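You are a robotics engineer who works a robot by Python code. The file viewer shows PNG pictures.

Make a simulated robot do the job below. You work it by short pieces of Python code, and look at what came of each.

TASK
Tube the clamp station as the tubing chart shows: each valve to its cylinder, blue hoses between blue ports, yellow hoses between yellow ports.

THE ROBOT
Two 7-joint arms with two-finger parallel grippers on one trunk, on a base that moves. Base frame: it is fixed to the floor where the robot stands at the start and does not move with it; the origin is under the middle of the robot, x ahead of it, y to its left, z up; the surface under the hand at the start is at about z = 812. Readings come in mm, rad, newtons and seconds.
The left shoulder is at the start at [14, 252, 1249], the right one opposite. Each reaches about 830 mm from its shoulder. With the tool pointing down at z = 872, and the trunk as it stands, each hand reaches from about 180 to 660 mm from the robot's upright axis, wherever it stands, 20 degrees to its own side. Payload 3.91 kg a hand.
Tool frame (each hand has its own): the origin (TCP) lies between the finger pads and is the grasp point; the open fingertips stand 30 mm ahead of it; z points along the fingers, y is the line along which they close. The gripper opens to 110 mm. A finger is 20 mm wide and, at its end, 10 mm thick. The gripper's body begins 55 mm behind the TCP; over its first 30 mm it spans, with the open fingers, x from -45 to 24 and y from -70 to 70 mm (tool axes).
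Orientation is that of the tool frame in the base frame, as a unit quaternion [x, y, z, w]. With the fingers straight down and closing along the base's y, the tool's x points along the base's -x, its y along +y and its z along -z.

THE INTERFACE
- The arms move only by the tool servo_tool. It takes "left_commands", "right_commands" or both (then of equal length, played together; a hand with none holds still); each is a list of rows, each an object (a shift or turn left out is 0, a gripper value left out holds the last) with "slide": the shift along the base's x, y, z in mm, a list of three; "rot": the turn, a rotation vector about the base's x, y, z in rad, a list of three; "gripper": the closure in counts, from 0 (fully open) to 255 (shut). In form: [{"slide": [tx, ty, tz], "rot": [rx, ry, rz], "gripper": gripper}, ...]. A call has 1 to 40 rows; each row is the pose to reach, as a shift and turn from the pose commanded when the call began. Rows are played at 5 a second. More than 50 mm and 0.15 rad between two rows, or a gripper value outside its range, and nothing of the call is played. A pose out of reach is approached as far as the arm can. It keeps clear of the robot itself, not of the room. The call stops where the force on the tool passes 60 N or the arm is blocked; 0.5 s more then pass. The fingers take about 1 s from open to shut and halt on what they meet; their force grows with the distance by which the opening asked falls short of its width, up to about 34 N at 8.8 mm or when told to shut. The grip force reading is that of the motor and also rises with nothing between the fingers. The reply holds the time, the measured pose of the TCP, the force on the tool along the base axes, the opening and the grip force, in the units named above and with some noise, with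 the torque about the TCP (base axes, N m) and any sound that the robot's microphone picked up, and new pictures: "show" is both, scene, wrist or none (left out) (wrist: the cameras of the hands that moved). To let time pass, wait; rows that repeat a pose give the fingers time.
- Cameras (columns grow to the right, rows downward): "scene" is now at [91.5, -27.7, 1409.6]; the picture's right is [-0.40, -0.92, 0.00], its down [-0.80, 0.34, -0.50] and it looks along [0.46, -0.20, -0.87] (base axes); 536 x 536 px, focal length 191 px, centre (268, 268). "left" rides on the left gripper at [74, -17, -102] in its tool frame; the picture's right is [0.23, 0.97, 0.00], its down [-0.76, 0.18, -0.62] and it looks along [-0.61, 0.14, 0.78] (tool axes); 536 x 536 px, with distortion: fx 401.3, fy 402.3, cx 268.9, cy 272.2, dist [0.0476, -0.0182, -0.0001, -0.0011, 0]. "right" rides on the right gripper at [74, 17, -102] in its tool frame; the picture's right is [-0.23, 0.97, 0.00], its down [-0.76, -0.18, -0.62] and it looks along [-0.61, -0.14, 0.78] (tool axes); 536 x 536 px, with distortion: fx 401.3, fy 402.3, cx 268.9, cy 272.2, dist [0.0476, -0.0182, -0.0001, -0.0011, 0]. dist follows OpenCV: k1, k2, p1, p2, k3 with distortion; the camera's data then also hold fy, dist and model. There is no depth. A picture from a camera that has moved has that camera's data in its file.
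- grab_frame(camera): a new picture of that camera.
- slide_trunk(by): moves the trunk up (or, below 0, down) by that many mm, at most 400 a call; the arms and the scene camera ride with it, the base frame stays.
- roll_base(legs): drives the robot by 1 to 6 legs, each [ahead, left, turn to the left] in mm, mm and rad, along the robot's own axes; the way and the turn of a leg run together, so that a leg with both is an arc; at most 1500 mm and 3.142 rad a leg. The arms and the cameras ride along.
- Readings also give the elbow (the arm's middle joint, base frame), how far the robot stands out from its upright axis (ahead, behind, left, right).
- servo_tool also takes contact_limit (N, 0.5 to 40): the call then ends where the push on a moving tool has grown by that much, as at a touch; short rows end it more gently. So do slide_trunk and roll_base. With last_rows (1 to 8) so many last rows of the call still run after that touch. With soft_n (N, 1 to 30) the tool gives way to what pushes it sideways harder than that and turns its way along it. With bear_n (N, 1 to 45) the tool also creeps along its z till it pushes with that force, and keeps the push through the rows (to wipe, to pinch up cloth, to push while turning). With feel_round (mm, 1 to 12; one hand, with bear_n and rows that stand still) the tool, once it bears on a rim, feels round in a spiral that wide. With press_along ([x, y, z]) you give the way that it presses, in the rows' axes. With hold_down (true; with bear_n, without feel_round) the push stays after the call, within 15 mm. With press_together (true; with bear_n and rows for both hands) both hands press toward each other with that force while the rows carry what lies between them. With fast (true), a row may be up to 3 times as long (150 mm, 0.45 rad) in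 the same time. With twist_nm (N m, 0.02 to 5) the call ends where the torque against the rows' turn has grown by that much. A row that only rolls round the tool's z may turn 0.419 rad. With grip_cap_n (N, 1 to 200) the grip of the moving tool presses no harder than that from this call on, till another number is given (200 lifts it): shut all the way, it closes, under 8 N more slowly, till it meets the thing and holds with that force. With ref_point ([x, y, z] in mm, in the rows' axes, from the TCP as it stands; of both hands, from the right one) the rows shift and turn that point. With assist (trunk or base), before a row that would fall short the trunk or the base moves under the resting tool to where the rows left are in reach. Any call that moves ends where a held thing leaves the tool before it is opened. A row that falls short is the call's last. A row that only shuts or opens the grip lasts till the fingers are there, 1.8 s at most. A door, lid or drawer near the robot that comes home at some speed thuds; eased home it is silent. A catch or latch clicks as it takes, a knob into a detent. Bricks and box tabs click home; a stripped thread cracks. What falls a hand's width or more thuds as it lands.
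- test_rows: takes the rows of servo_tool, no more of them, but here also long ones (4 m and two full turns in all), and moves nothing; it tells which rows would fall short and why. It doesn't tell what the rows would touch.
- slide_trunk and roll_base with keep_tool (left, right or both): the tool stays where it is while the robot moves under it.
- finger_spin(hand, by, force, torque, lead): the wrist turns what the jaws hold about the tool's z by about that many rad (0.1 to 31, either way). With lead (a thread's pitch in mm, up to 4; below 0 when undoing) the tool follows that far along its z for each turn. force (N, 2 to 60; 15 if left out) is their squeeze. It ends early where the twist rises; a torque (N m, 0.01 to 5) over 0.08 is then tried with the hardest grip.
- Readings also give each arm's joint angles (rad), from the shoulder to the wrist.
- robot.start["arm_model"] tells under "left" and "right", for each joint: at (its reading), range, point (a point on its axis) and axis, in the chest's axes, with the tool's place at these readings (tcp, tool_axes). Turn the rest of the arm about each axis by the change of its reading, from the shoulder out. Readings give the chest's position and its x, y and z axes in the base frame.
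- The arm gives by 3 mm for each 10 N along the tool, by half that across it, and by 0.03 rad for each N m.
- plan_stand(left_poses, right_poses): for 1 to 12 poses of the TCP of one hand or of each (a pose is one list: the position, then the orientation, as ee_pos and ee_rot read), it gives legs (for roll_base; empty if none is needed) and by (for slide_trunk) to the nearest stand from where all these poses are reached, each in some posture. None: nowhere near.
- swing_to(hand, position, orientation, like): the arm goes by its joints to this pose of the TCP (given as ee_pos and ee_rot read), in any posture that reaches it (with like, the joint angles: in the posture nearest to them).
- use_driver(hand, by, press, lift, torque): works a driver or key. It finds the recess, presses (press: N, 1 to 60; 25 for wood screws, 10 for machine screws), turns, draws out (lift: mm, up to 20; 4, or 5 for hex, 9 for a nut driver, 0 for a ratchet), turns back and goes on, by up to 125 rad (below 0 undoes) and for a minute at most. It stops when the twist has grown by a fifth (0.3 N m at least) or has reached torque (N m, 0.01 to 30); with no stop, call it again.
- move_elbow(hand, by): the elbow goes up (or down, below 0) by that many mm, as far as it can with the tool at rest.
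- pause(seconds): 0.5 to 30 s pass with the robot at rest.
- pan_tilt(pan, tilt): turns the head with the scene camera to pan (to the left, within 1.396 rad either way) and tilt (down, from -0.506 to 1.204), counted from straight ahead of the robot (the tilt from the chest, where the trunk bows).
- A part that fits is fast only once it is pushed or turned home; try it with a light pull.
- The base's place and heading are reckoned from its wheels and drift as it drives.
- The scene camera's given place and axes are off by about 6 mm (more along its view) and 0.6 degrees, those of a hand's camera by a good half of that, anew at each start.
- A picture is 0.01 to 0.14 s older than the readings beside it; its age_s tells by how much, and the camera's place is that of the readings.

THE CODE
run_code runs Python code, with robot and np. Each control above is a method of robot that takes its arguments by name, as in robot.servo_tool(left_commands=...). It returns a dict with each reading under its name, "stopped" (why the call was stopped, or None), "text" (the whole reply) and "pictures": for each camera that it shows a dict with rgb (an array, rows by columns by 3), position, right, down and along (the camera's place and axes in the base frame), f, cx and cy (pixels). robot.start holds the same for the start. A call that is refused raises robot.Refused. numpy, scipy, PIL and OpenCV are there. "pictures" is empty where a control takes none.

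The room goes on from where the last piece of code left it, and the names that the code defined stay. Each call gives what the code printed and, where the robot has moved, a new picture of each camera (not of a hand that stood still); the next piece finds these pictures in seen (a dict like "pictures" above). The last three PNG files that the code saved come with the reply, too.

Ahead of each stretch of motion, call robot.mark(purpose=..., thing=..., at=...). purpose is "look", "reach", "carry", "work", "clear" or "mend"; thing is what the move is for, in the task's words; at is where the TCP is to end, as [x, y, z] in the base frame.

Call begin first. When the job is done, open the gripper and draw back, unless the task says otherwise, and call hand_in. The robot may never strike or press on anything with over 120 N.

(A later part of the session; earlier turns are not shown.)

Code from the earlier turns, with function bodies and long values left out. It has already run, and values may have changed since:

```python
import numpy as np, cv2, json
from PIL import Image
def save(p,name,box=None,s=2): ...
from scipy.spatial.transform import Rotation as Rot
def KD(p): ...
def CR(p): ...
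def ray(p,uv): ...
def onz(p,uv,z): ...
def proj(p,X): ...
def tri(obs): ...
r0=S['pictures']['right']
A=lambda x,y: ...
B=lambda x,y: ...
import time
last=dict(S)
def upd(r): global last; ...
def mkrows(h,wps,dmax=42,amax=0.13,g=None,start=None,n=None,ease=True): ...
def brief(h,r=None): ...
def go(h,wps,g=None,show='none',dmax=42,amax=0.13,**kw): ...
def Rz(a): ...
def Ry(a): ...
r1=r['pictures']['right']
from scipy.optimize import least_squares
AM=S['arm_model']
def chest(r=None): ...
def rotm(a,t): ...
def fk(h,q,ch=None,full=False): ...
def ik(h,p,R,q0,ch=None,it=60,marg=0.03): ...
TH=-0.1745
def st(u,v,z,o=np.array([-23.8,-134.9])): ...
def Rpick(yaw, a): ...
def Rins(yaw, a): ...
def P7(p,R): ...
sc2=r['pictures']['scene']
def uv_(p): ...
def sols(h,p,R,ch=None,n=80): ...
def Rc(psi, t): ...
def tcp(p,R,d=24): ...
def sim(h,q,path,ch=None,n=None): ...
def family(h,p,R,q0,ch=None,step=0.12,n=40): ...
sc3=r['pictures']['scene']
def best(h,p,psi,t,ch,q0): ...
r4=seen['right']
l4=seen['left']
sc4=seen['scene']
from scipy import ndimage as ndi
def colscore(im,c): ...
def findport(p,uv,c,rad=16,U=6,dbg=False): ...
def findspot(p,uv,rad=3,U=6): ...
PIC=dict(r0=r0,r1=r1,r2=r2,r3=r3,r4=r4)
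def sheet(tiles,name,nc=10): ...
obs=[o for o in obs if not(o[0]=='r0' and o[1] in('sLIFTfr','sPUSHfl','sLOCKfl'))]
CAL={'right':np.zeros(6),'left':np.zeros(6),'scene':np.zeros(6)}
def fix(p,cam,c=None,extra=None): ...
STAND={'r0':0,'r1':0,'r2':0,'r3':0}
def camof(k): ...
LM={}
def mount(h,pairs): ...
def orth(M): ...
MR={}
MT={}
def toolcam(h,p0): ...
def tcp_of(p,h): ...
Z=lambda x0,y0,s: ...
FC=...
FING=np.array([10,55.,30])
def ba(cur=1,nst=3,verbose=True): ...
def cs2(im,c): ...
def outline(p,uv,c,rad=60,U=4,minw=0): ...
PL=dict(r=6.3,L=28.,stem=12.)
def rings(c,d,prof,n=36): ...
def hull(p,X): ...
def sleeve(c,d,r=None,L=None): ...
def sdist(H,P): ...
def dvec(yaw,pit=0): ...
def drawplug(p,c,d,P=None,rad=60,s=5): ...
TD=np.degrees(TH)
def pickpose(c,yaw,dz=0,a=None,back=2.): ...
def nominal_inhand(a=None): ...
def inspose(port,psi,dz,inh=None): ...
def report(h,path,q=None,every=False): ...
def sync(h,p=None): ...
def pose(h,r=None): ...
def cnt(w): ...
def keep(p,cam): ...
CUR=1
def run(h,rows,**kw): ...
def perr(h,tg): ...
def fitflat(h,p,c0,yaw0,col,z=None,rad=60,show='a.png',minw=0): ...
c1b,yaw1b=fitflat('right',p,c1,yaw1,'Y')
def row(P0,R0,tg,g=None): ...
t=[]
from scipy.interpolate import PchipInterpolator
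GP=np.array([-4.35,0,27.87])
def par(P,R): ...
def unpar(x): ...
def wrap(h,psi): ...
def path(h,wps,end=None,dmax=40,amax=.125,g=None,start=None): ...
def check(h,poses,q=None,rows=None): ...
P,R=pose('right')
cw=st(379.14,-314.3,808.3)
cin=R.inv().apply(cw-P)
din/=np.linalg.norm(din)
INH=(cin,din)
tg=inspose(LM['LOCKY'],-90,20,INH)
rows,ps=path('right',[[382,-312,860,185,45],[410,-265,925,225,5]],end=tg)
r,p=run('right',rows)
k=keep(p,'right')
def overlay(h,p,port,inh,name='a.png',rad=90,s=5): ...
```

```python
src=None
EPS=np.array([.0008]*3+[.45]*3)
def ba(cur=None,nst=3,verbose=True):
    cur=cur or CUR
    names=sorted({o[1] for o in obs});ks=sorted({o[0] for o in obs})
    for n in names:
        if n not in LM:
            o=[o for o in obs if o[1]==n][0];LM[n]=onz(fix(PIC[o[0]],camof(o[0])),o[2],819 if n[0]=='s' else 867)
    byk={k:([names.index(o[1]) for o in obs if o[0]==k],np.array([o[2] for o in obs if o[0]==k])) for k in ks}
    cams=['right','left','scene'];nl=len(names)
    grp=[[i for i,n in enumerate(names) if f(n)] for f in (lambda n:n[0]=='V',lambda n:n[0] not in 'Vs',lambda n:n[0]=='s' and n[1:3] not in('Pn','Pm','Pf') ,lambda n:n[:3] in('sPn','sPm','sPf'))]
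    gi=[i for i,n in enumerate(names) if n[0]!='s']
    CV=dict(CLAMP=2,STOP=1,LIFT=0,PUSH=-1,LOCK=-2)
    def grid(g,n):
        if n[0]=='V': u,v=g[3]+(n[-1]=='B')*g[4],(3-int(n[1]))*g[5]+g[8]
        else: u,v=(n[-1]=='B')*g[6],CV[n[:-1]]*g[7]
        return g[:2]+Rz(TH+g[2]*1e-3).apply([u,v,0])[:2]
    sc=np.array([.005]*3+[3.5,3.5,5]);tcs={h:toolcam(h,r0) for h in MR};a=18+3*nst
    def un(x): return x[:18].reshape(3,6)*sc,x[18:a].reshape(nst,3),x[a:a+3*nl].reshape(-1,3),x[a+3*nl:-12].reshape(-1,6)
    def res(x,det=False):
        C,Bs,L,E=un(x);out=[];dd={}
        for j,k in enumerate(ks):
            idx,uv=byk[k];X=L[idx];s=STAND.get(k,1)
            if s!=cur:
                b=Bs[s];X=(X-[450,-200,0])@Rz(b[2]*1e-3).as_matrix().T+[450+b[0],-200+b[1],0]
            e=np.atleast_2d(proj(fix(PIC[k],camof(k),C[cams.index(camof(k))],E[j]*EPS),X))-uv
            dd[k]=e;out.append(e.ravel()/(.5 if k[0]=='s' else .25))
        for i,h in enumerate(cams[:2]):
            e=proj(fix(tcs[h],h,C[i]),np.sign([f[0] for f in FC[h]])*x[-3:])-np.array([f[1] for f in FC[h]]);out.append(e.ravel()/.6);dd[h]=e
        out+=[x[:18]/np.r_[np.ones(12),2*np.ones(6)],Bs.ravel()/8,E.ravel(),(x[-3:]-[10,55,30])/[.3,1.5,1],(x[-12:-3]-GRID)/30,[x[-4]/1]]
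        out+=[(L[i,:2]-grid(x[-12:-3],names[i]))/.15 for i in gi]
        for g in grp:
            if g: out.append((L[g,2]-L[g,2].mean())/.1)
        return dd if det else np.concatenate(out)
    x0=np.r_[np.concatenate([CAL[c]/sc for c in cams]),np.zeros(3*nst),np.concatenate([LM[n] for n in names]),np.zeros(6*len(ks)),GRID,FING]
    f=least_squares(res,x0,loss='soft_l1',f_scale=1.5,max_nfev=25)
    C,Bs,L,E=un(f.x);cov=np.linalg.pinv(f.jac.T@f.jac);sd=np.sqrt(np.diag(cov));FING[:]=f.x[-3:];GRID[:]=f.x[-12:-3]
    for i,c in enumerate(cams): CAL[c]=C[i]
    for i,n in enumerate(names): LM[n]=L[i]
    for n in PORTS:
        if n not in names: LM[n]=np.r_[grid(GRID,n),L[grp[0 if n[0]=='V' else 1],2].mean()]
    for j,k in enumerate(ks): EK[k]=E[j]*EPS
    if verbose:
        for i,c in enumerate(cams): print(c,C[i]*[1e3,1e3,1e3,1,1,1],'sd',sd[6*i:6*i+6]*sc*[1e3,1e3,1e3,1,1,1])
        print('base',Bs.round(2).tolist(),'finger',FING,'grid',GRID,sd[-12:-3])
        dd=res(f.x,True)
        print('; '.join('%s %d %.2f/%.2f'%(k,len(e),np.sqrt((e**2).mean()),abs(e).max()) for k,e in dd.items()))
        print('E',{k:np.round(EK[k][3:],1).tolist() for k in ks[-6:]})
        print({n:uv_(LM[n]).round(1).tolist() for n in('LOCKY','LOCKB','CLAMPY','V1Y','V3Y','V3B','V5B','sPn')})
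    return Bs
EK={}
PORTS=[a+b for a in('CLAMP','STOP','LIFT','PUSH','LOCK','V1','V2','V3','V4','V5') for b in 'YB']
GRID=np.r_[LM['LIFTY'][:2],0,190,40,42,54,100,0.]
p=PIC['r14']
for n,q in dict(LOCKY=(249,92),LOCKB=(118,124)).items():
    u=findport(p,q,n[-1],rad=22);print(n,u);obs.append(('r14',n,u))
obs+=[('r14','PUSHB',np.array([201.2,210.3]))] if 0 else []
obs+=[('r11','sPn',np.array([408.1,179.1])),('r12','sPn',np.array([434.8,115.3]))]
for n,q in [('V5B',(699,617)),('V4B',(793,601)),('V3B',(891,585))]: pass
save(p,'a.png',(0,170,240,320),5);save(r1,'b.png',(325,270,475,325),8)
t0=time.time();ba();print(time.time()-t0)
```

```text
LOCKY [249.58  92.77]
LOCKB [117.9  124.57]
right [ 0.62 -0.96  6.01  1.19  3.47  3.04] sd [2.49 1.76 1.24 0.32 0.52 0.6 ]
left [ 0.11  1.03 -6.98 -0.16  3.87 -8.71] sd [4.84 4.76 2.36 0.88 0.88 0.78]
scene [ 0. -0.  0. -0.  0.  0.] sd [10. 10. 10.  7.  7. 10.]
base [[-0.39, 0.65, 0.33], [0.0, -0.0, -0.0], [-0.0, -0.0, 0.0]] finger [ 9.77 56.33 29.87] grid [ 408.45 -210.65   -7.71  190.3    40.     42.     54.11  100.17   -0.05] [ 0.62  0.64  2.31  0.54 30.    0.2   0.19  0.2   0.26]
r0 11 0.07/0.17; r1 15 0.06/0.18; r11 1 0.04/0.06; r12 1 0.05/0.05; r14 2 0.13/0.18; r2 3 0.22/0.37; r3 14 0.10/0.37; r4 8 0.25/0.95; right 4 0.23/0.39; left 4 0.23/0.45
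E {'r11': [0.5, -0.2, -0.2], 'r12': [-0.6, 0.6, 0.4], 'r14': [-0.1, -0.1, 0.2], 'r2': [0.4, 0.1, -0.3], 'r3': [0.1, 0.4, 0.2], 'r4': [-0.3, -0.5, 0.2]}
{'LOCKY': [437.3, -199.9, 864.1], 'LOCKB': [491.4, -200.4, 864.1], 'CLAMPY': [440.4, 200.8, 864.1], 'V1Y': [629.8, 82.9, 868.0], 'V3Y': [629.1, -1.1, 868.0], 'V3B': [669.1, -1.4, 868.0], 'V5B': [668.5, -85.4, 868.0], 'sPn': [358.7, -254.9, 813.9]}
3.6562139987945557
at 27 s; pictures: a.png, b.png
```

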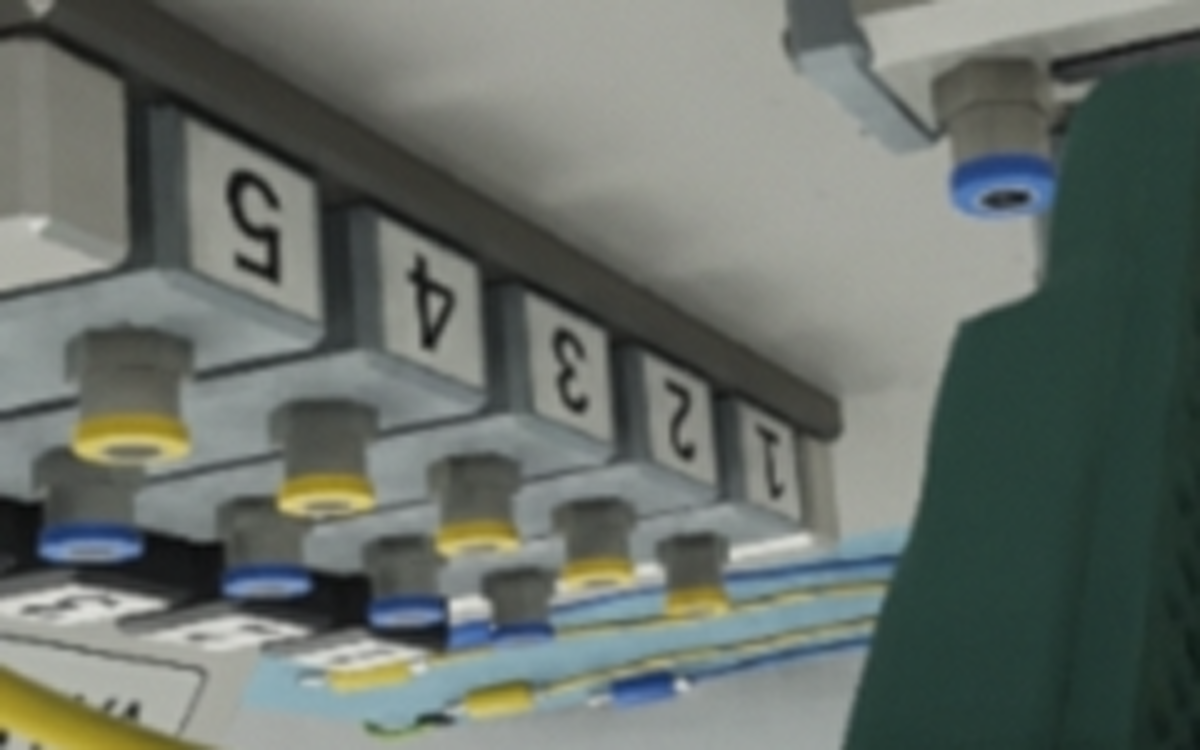

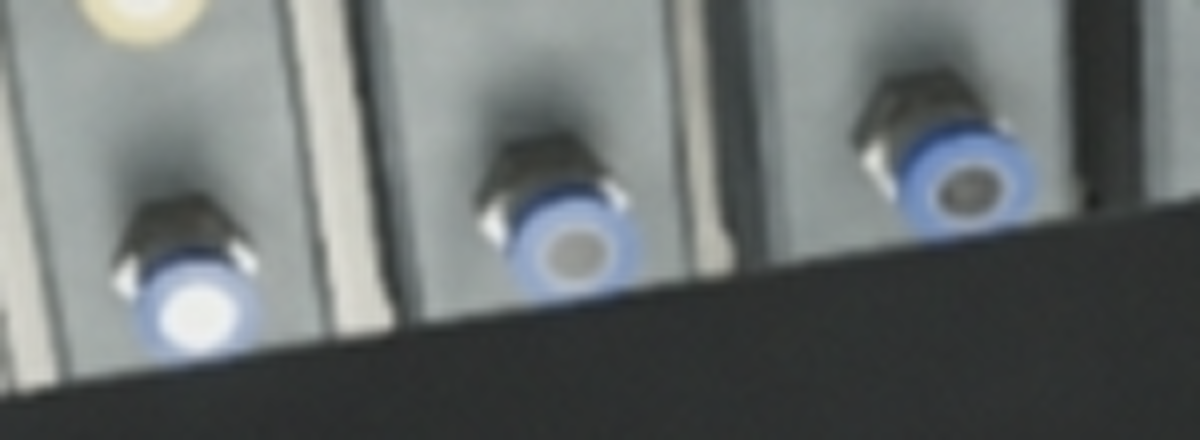

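```python
z1=Z(0,170,5);z2=Z(325,270,8)
obs+=[('r14','PUSHB',z1(1005,198)),('r14','V5Y',z1(132,451)),('r14','V4Y',z1(326,505)),('r14','V3Y',z1(479,546)),('r14','V5B',z1(92,550)),('r14','V4B',z1(267,588)),
      ('r1','V5B',z2(197,315)),('r1','V4B',z2(576,253)),('r1','V3B',z2(970,190))]
ba()
PL.update(r=6.2,L=27.5,stem=12.)
for k in('r4','r11','r12'): fitflat('right',PIC[k],c1b-[0,0,2],yaw1b,'Y',show=None);fitflat('right',PIC[k],c1b-[0,0,2],yaw1b,'Y',z=0,show=None)
cw,yw=fitflat('right',PIC['r12'],np.r_[c1b[:2],807.0],yaw1b,'Y',show=None)
P,R=tcp_of(PIC['r12'],'right');cin=R.inv().apply(cw-P);din=R.inv().apply(dvec(yw));print(cin,din)
cin[1]=0;din[1]=0;INH=(cin,din/np.linalg.norm(din))
overlay('right',PIC['r14'],LM['LOCKY'],INH)
```

```text
right [-0.14 -0.75  6.83  1.14  3.52  2.72] sd [1.71 1.51 1.11 0.27 0.48 0.56]
left [ 0.08  1.03 -6.99 -0.16  4.03 -9.01] sd [4.84 4.76 2.35 0.88 0.88 0.75]
scene [ 0.  0. -0. -0.  0.  0.] sd [10. 10. 10.  7.  7. 10.]
base [[-0.51, 0.56, 0.63], [-0.0, 0.0, -0.0], [0.0, 0.0, 0.0]] finger [ 9.78 56.37 29.65] grid [ 408.88 -210.49   -8.77  190.66   40.92   41.97   54.16  100.21   -0.08] [0.58 0.61 1.82 0.48 0.35 0.16 0.19 0.2  0.24]
r0 11 0.06/0.16; r1 18 0.17/0.46; r11 1 0.05/0.06; r12 1 0.04/0.05; r14 8 13.85/42.96; r2 3 0.22/0.38; r3 14 0.11/0.41; r4 8 0.25/0.94; right 4 0.24/0.41; left 4 0.22/0.45
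E {'r11': [0.6, -0.2, -0.2], 'r12': [-0.6, 0.6, 0.4], 'r14': [-0.2, 0.1, 0.2], 'r2': [0.4, -0.0, -0.3], 'r3': [0.0, 0.4, 0.2], 'r4': [-0.2, -0.5, 0.3]}
{'LOCKY': [437.5, -199.7, 864.3], 'LOCKB': [491.6, -200.3, 864.2], 'CLAMPY': [441.0, 201.1, 864.2], 'V1Y': [630.6, 82.9, 868.3], 'V3Y': [629.8, -1.1, 868.2], 'V3B': [670.9, -1.4, 868.4], 'V5B': [670.0, -85.3, 868.5], 'sPn': [358.8, -254.7, 814.0]}
plug [ 378.92 -314.03  807.5 ] yaw 182.3 res 0.37 n 163
plug [ 376.14 -316.98  799.43] yaw 182.2 res 0.13 n 163
plug [ 378.89 -316.04  807.49] yaw 182.1 res 0.20 n 199
plug [ 378.12 -316.32  804.92] yaw 182.1 res 0.12 n 199
plug [ 377.94 -314.71  807.49] yaw 182.3 res 0.21 n 263
plug [ 377.48 -314.85  806.47] yaw 182.2 res 0.27 n 263
plug [ 377.72 -314.78  807.  ] yaw 182.3 res 0.24 n 263
[-2.81  0.03 28.31] [0.64 0.   0.77]
tip-port [ 0.67  2.18 20.83] axis [-0.    0.01 -1.  ]
at 27 s; pictures: a.png
```

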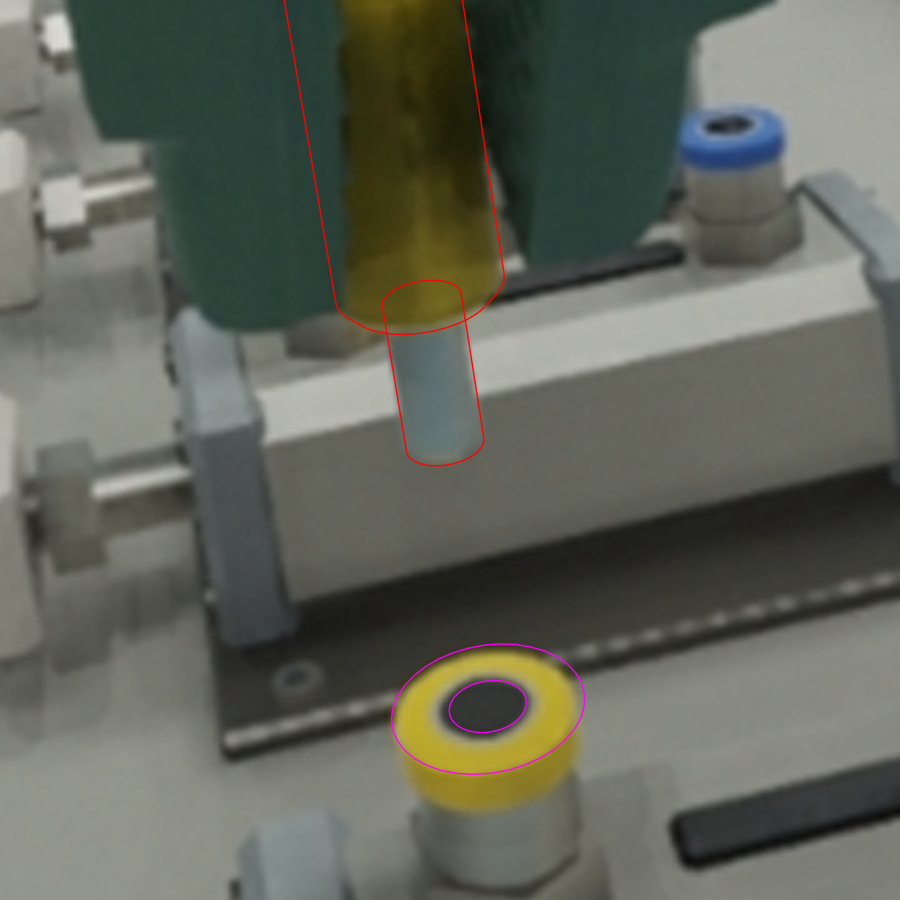

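```python
obs=[o for o in obs if not(o[0]=='r14' and o[1] in('V5B','V4B'))]
pf=fix(PIC['r14'],'right');print({n:((proj(pf,LM[n])-[0,170])*5).round(0).tolist() for n in PORTS if n[0]=='V'})
obs+=[('r14','V3B',z1(92,550)),('r14','V2B',z1(267,588)),('r14','V2Y',z1(596,581))]
ba()
def tipw(h,inh):
    P,R=pose(h);return P+R.apply(inh[0]+inh[1]*(PL['L']/2+PL['stem']))
overlay('right',PIC['r14'],LM['LOCKY'],INH)
P0,R0=pose('right');off=tipw('right',INH)-LM['LOCKY']
rows=[{'slide':[-off[0],-off[1],z-off[2]]} for z in [14,7,3]+list(np.arange(1.5,-14,-1.5))]
robot.mark(purpose='work',thing='push the yellow hose into the yellow port of LOCK',at=(P0-off-[0,0,12]).tolist())
r,p=run('right',rows,contact_limit=7);print(tipw('right',INH)-LM['LOCKY'])
overlay('right',p,LM['LOCKY'],INH)
```

```text
{'V1Y': [697.0, 610.0], 'V1B': [527.0, 642.0], 'V2Y': [599.0, 582.0], 'V2B': [413.0, 618.0], 'V3Y': [479.0, 548.0], 'V3B': [273.0, 588.0], 'V4Y': [327.0, 505.0], 'V4B': [100.0, 552.0], 'V5Y': [133.0, 451.0], 'V5B': [-124.0, 505.0]}
right [-2.06  1.33  6.15  0.82  3.27  2.72] sd [1.67 1.52 1.12 0.27 0.48 0.57]
left [ 0.04  1.   -7.01 -0.15  4.03 -8.94] sd [4.84 4.76 2.35 0.88 0.88 0.76]
scene [ 0. -0.  0.  0. -0. -0.] sd [10. 10. 10.  7.  7. 10.]
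base [[-0.3, 1.04, 2.93], [0.0, -0.0, -0.0], [-0.0, -0.0, -0.0]] finger [ 9.78 56.33 29.6 ] grid [ 408.93 -210.71   -9.89  190.31   42.23   41.88   54.07  100.14   -0.09] [0.59 0.62 1.8  0.47 0.3  0.16 0.19 0.2  0.25]
r0 11 0.09/0.23; r1 18 0.13/0.38; r11 1 0.04/0.06; r12 1 0.05/0.05; r14 9 10.51/34.19; r2 3 0.22/0.41; r3 14 0.10/0.44; r4 8 0.27/1.04; right 4 0.24/0.44; left 4 0.21/0.43
E {'r11': [0.6, -0.2, -0.2], 'r12': [-0.5, 0.8, 0.4], 'r14': [-0.1, 0.0, 0.3], 'r2': [0.3, 0.1, -0.3], 'r3': [0.1, 0.5, 0.2], 'r4': [-0.3, -0.7, 0.3]}
{'LOCKY': [437.4, -199.8, 864.6], 'LOCKB': [491.4, -200.3, 864.6], 'CLAMPY': [441.3, 200.7, 864.6], 'V1Y': [630.4, 82.3, 868.5], 'V3Y': [629.6, -1.4, 868.6], 'V3B': [671.9, -1.9, 868.5], 'V5B': [670.9, -85.8, 868.5], 'sPn': [358.8, -254.7, 813.7]}
tip-port [ 0.76  2.26 20.51] axis [-0.    0.01 -1.  ]
t 29.7 tcp [ 436.84 -220.06  901.61] F [-0.6, -0.3, -2.5] M [-0.03, 0.03, -0.01] w 11.2 gf 33.9 q [ 1.67  1.53 -1.5   2.14  2.07 -1.   -1.23] elb [ 180. -492. 1128.] stop stopped in row 12 (right hand): the force on the tool changed by as much as was asked; the commanded pose now lies on the row's line, as far along as the tool got
   ["stopped in row 12 (right hand): the force on the tool changed by as much as was asked; the commanded pose now lies on the row's line, as far along as the tool got"]
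[-0.7   0.18 -8.68]
tip-port [-0.7   0.18 -8.68] axis [-0.  0. -1.]
at 30 s; pictures: scene, right, a.png
```

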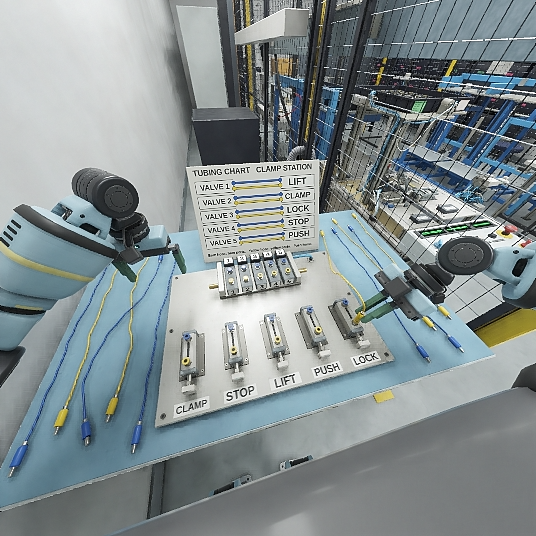

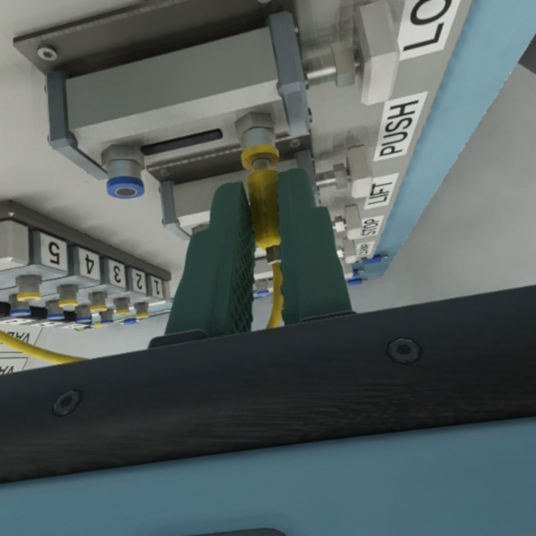

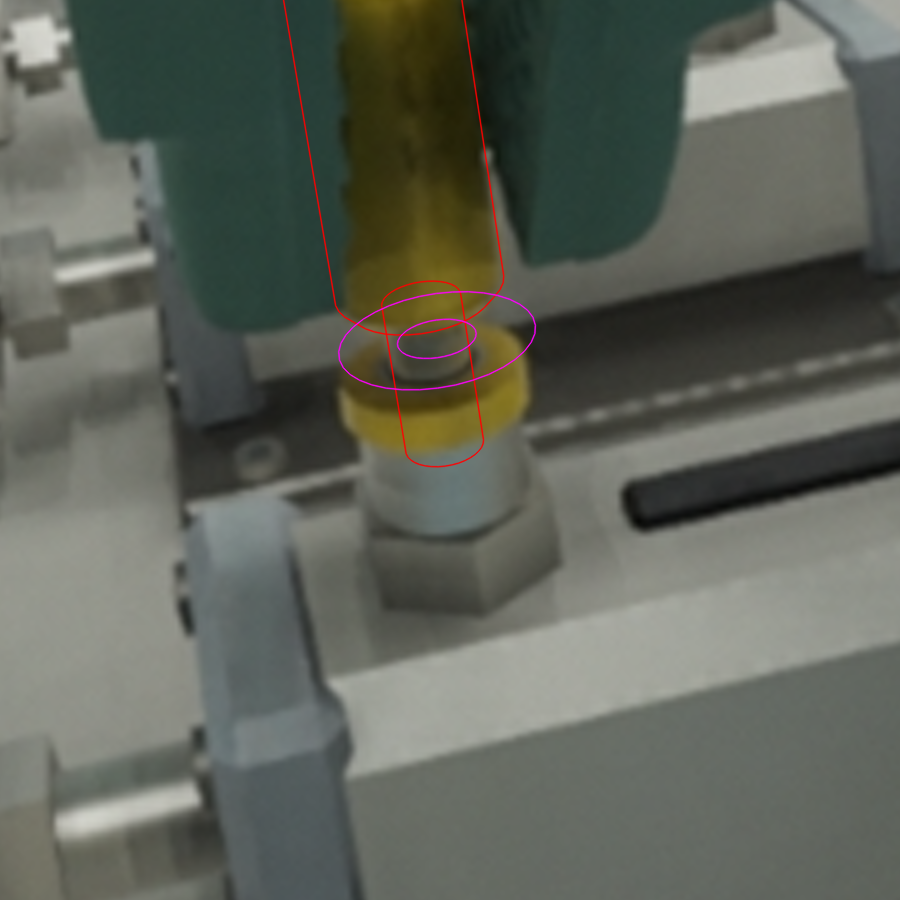

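```python
obs=[o for o in obs if not(o[0]=='r14' and o[1] in('V3B','V2B'))]
obs+=[('r14','V4B',z1(92,550)),('r14','V3B',z1(267,588)),('r14','V2B',z1(407,615))]
k=keep(p,'right');u=findport(p,(125,189),'B',rad=24);print(u);obs.append((k,'LOCKB',u))
rows=[{'slide':[0,0,-z]} for z in np.arange(1.5,13,1.5)]
r,p=run('right',rows,contact_limit=24);print(tipw('right',INH)-LM['LOCKY']);print(r.keys())
overlay('right',p,LM['LOCKY'],INH)
```

```text
None
t 31.5 tcp [ 437.19 -221.03  896.68] F [-1.5, -1.9, 14.5] M [0.21, 0.02, 0.0] w 11.2 gf 34.1 q [ 1.65  1.53 -1.5   2.13  2.08 -0.98 -1.25] elb [ 179. -491. 1126.] stop None
   ['heard: snap']
[ -0.34  -0.33 -13.37]
dict_keys(['stopped', 'text', 't', 'left_ee_pos', 'left_ee_rot', 'left_force', 'left_moment', 'left_grip_width', 'left_finger_force', 'left_joint angles', 'left_elbow', 'right_ee_pos', 'right_ee_rot', 'right_force', 'right_moment', 'right_grip_width', 'right_finger_force', 'right_joint angles', 'right_elbow', "right joints allow a turn about the tool's z of", 'trunk travel left (down, up)', 'robot x, y, heading', 'stands out', 'chest position', 'chest axes', 'head pan, tilt', 'heard', 'pictures'])
tip-port [ -0.34  -0.33 -13.37] axis [ 0.    0.01 -1.  ]
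at 32 s; pictures: scene, right, a.png
```

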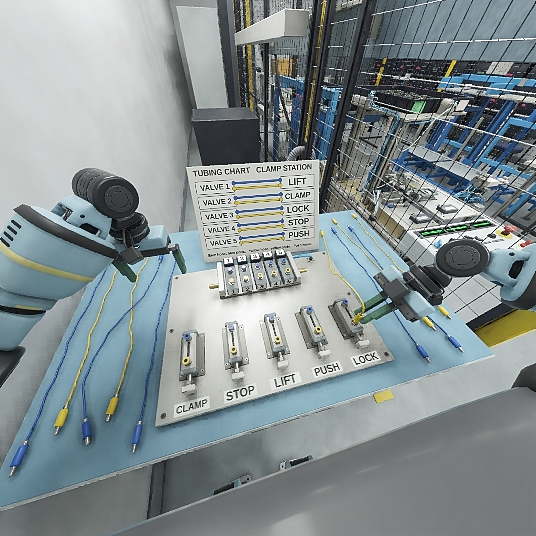

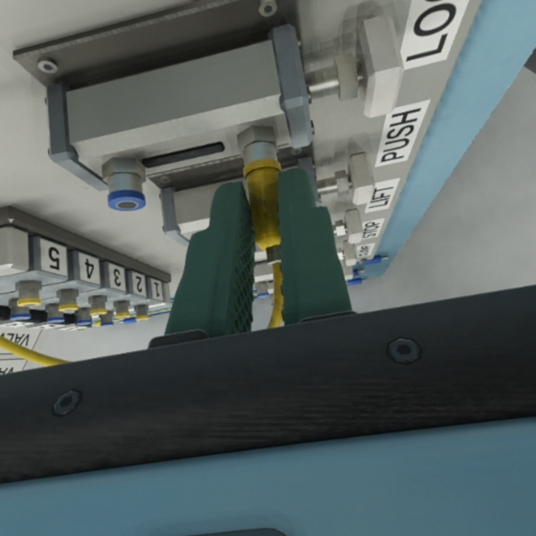

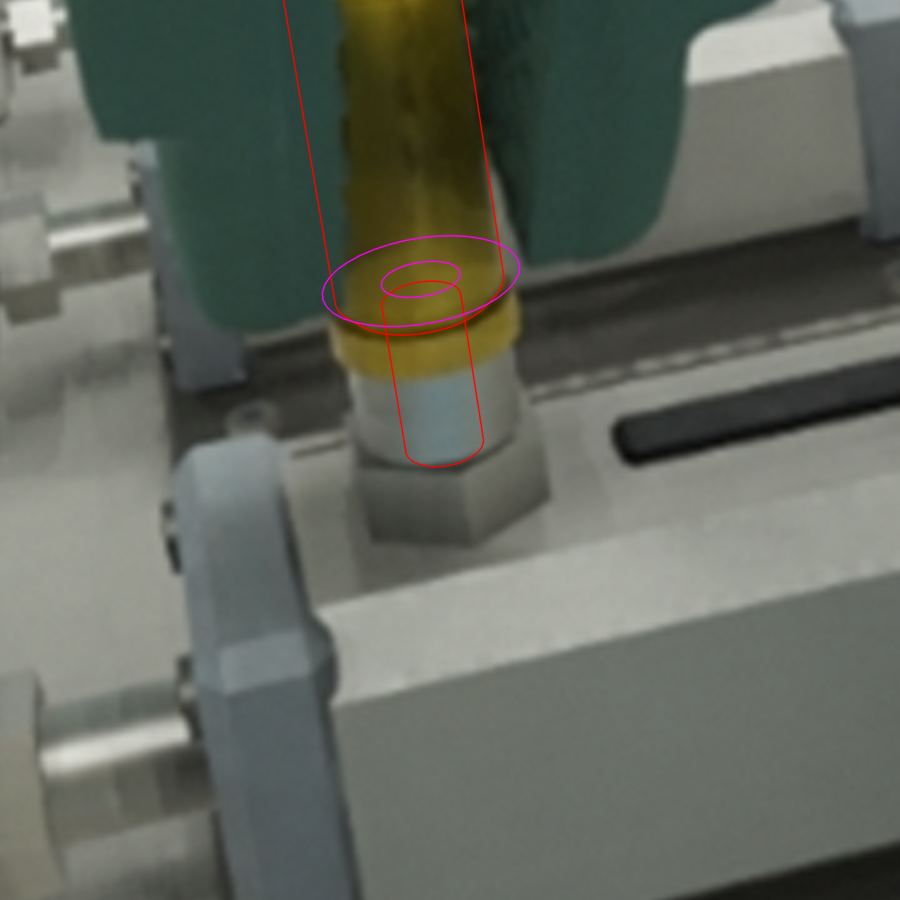

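```python
obs=[o for o in obs if o[2] is not None]
r,p=run('right',[{'slide':[0,0,6]},{'slide':[0,0,10]},{'slide':[0,0,10]}]);print(tipw('right',INH)-LM['LOCKY'])
overlay('right',p,LM['LOCKY'],INH)
sc=robot.grab_frame(camera='scene')['pictures']['scene'];save(sc,'b.png',(280,190,480,380),5)
```

```text
t 32.2 tcp [ 438.06 -219.16  897.31] F [-0.5, 1.5, -11.7] M [-0.17, 0.08, 0.02] w 11.2 gf 34.2 q [ 1.65  1.53 -1.5   2.13  2.06 -0.99 -1.23] elb [ 183. -491. 1125.] stop None
[  0.45   0.75 -13.04]
tip-port [  0.45   0.75 -13.04] axis [-0.01 -0.   -1.  ]
at 32 s; pictures: scene, a.png, b.png
```

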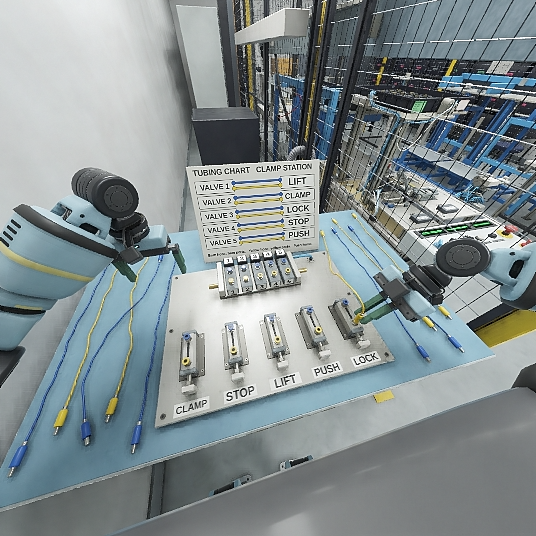

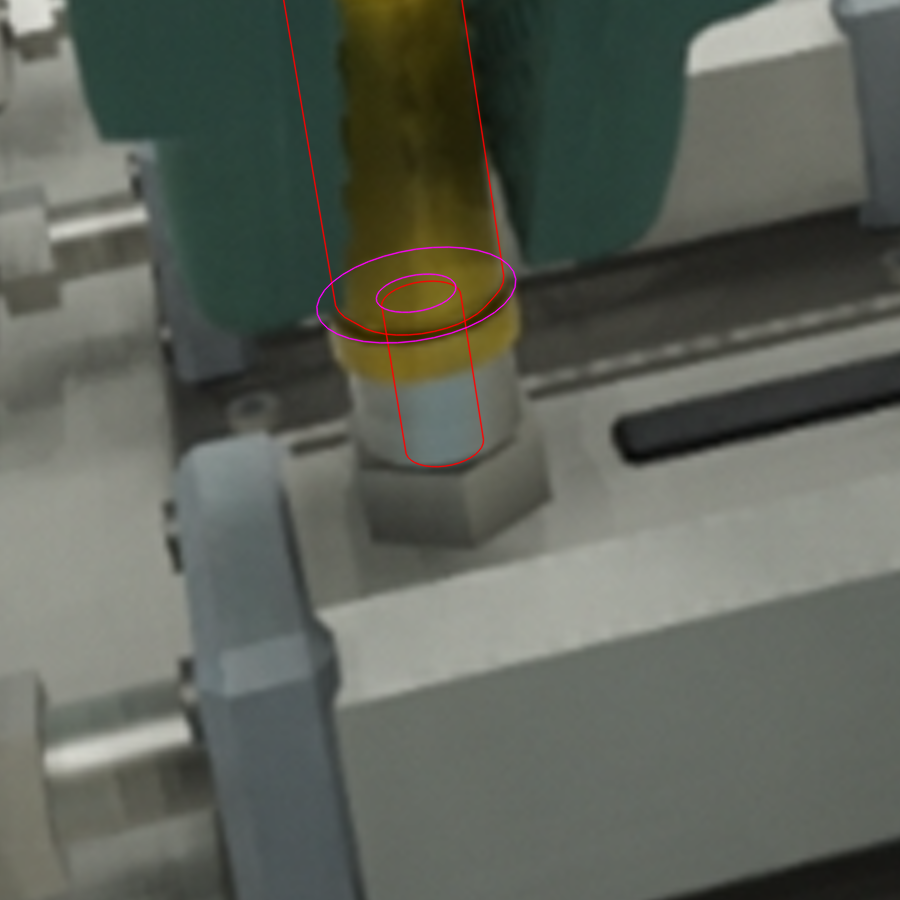

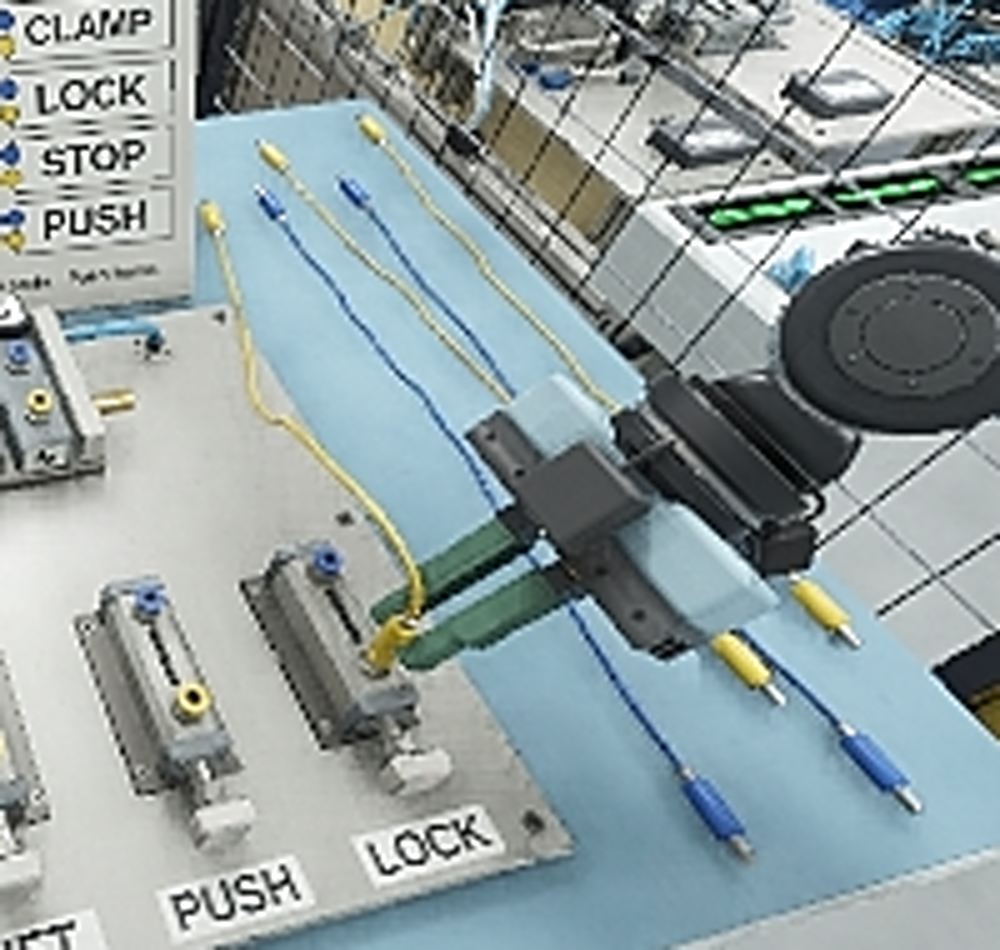

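```python
ba(verbose=False)
def blob(p,uv,c,rad=5):
    x0,y0=int(round(uv[0]))-rad,int(round(uv[1]))-rad
    s=cs2(p['rgb'][y0:y0+2*rad+1,x0:x0+2*rad+1],c);w=np.clip(s-max(12,.35*s.max()),0,None)
    if w.sum()<10: return None
    cy,cx=ndi.center_of_mass(w);return np.array([x0+cx,y0+cy])
SO=[]
for p in (sc4,sc2,sc3):
    for n in PORTS:
        u=proj(fix(p,'scene'),LM[n]-[0,0,1.5])
        if not(8<u[0]<528 and 8<u[1]<528):continue
        b=blob(p,u,n[-1],5 if n[0]!='V' else 4)
        if b is not None: b=blob(p,b,n[-1],4 if n[0]!='V' else 3)
        if b is not None: SO.append((p,n,b))
f=least_squares(lambda x:np.r_[np.concatenate([proj(fix(p,'scene',x*[.01,.01,.01,6,6,6]),LM[n]-[0,0,1.5])-b for p,n,b in SO])/.3,x],np.zeros(6),loss='soft_l1')
CALS=f.x*[.01,.01,.01,6,6,6];print(len(SO),CALS*[1e3,1e3,1e3,1,1,1],np.median(abs(f.fun))*.3)
def sfix(p): return fix(p,'scene',CALS)
zb=Z(280,190,5)
for n,q in dict(y1f=(212,217),y1tip=(207,198),y1crimp=(217,238),b1f=(270,205),y2f=(274,155),b2f=(351,191),y3f=(372,128),b1n=(712,808),b2n=(872,762),y2n=(741,660),y3n=(820,607)).items(): print(n,uv_(onz(sfix(sc),zb(*q),807)))
save(sc4,'a.png',(180,145,340,305),6);save(sc3,'b.png',(0,255,180,435),5)
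```

```text
41 [-1.12  8.09 -8.1  -0.17 -6.6  16.91] 0.2042456136703663
y1f [ 833.45 -307.42  807.  ]
y1tip [ 857.73 -314.14  807.  ]
y1crimp [ 807.86 -299.89  807.  ]
b1f [ 836.75 -361.33  807.  ]
y2f [ 900.62 -397.89  807.  ]
b2f [ 838.08 -437.29  807.  ]
y3f [ 918.07 -505.09  807.  ]
b1n [ 342.14 -350.79  807.  ]
b2n [ 340.98 -449.19  807.  ]
y2n [ 404.41 -427.16  807.  ]
y3n [ 420.52 -497.7   807.  ]
at 32 s; pictures: a.png, b.png
```

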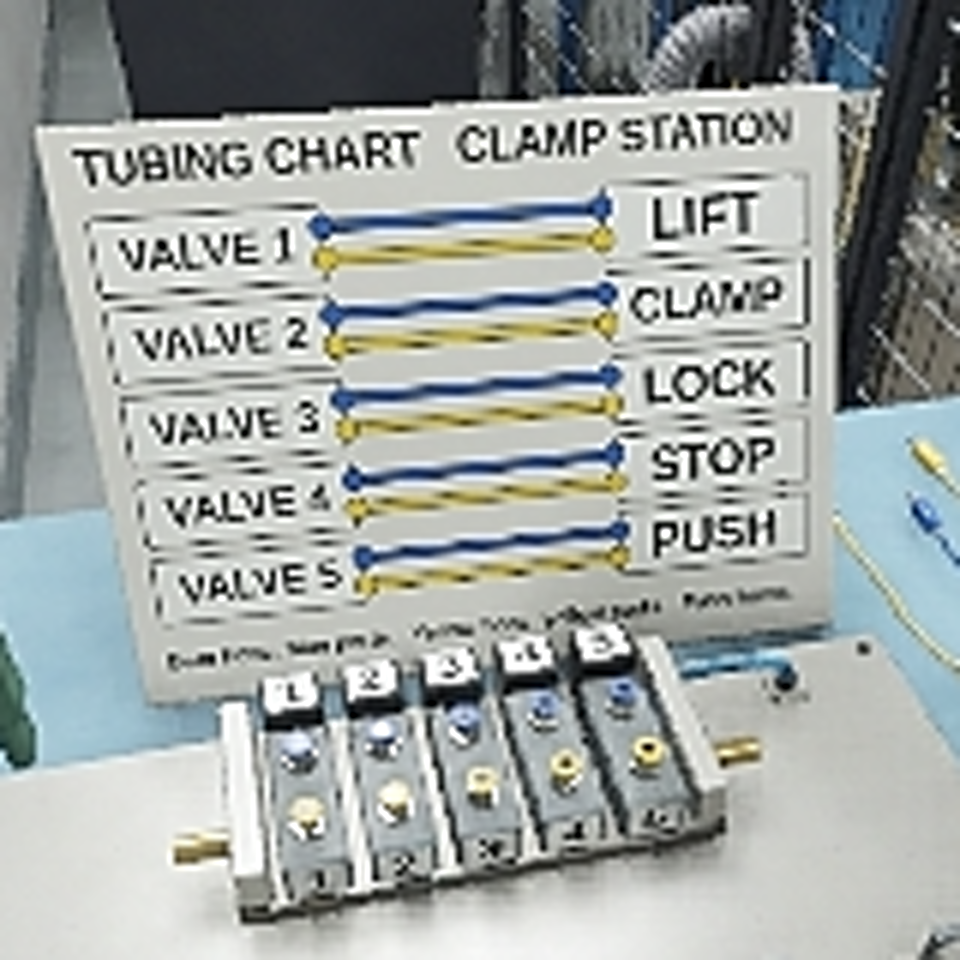

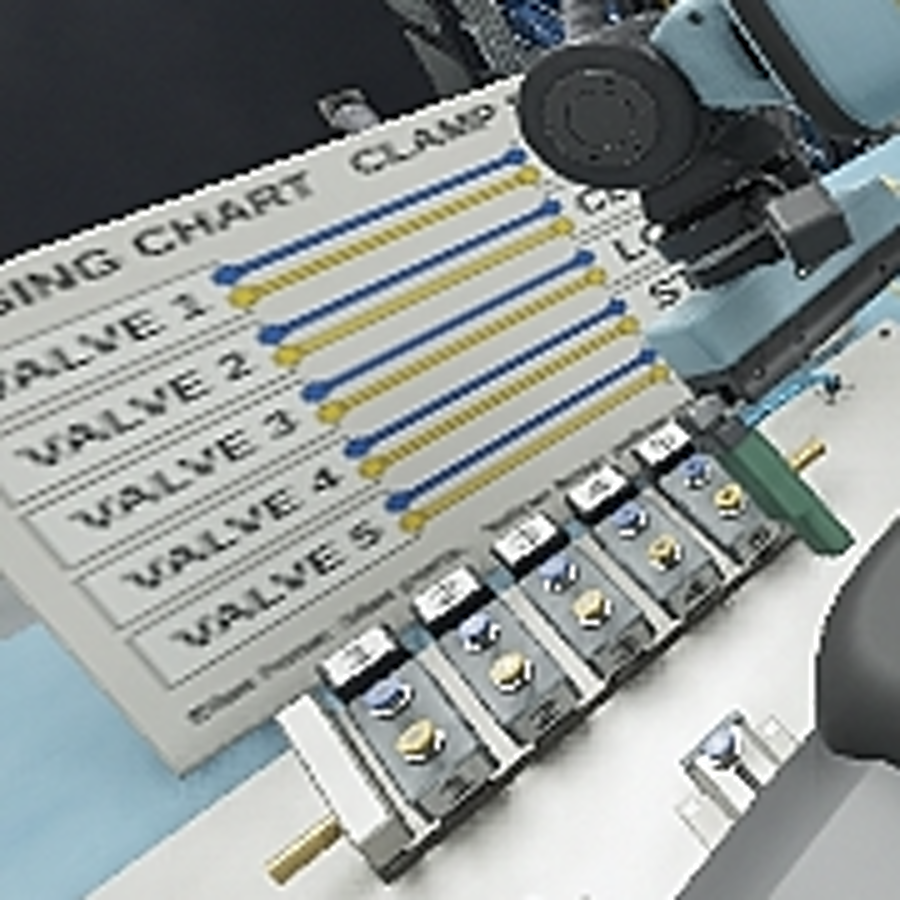

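```python
za=Z(180,145,6);CH={}
for n,a,b in [('TL',(36,128),(424,128)),('TR',(838,85),(877,98)),('BL',(150,702),(490,470)),('BR',(833,624),(858,432))]:
    X,e=tri([(sfix(sc4),za(*a)),(sfix(sc2),A(*b))]);CH[n]=X;print(n,uv_(X),e,uv_(onz(sfix(sc4),za(*a),803)))
for n,a,b in [('sol1',(290,690),(570,460)),('sol5',(600,643),(735,435)),('supply',(785,680),(827,458)),('silR',(760,747),(813,494)),('silL',(175,850),(515,540))]:
    X,e=tri([(sfix(sc4),za(*a)),(sfix(sc2),A(*b))]);print(n,uv_(X),e)
print(uv_(onz(sfix(sc4),za(872,635),812)))
pf=fix(l4,'left');print(uv_(onz(pf,(258,237),812)),uv_(onz(pf,(117,250),801)),uv_(onz(pf,(62,55),835)))
save(l4,'a.png',(0,180,200,320),5)
```

```text
TL [ 929.33  153.47 1066.03] [1.65, 1.65] [1671.71  251.73  803.  ]
TR [ 859.6  -242.85 1081.73] [0.45, 0.45] [1600.3 -643.3  803. ]
BL [786.51 163.88 802.25] [0.5, 0.5] [786.36 164.05 803.  ]
BR [ 724.43 -234.84  832.5 ] [1.67, 1.67] [ 753.55 -256.09  803.  ]
sol1 [722.97  80.74 855.89] [1.09, 1.09]
sol5 [705.96 -85.36 869.56] [1.21, 1.21]
supply [ 662.   -172.16  862.67] [1.69, 1.69]
silR [ 641.36 -154.6   837.06] [1.13, 1.13]
silL [649.24 149.11 833.89] [0.66, 0.66]
[ 730.17 -269.53  812.  ]
[734.72 267.99 812.  ] [779.38 166.46 801.  ] [639.78 151.06 835.  ]
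at 32 s; pictures: a.png
```

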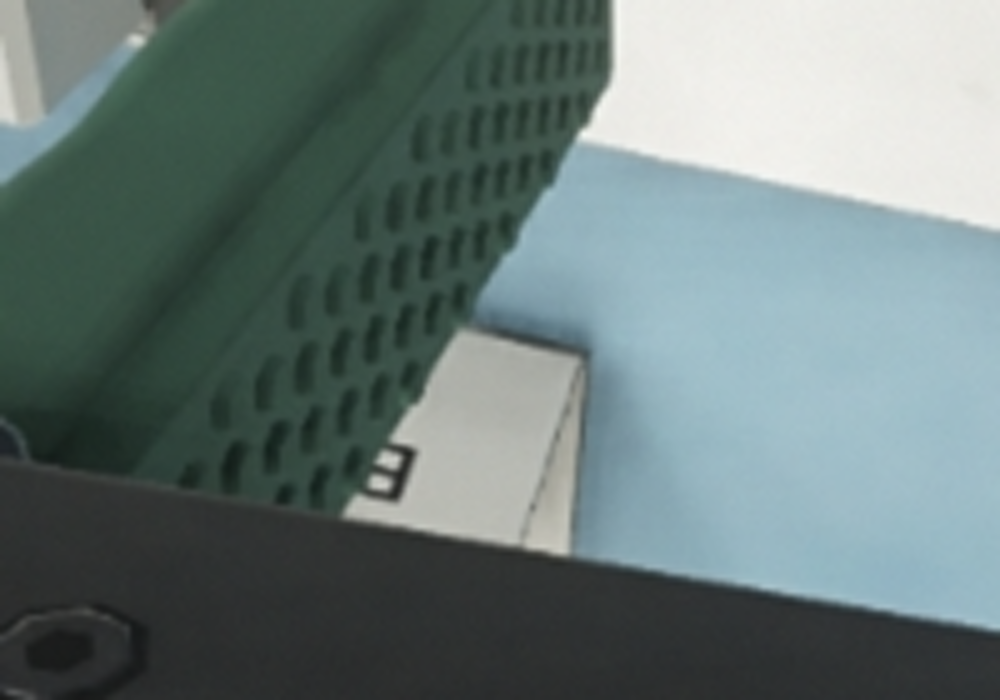

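```python
def drawbox(im,p,P,R,lo,hi,T,col=(255,0,0)):
    C=np.array([[x,y,z] for x in(lo[0],hi[0]) for y in(lo[1],hi[1]) for z in(lo[2],hi[2])]);U=T(proj(p,P+R.apply(C)))
    for i in range(8):
        for j in range(i):
            if bin(i^j).count('1')==1: cv2.line(im,tuple(map(int,U[i])),tuple(map(int,U[j])),col,1,cv2.LINE_AA)
def boxview(p,h,P,R,name,rad=75,s=7):
    pf=sfix(p);uv=proj(pf,P+R.apply([0,0,-70]));x0,y0=int(uv[0])-rad,int(uv[1])-rad
    im=cv2.warpAffine(np.ascontiguousarray(p['rgb']),np.array([[s,0,(.5-x0)*s-.5],[0,s,(.5-y0)*s-.5]]),(2*rad*s,)*2,flags=cv2.INTER_CUBIC)
    T=lambda q:((q-[x0,y0]+.5)*s-.5)
    drawbox(im,pf,P,R,(-45,-70,-85),(24,70,-55),T);drawbox(im,pf,P,R,(55,MT[h][1]-25,-135),(100,MT[h][1]+25,-88),T,(0,255,0))
    Image.fromarray(im).save(name)
boxview(sc,'right',*pose('right'),'a.png');boxview(sc4,'right',*tcp_of(r4,'right'),'b.png');boxview(sc4,'left',*tcp_of(l4,'left'),'c.png')
```

```text
at 32 s; pictures: a.png, b.png, c.png
```

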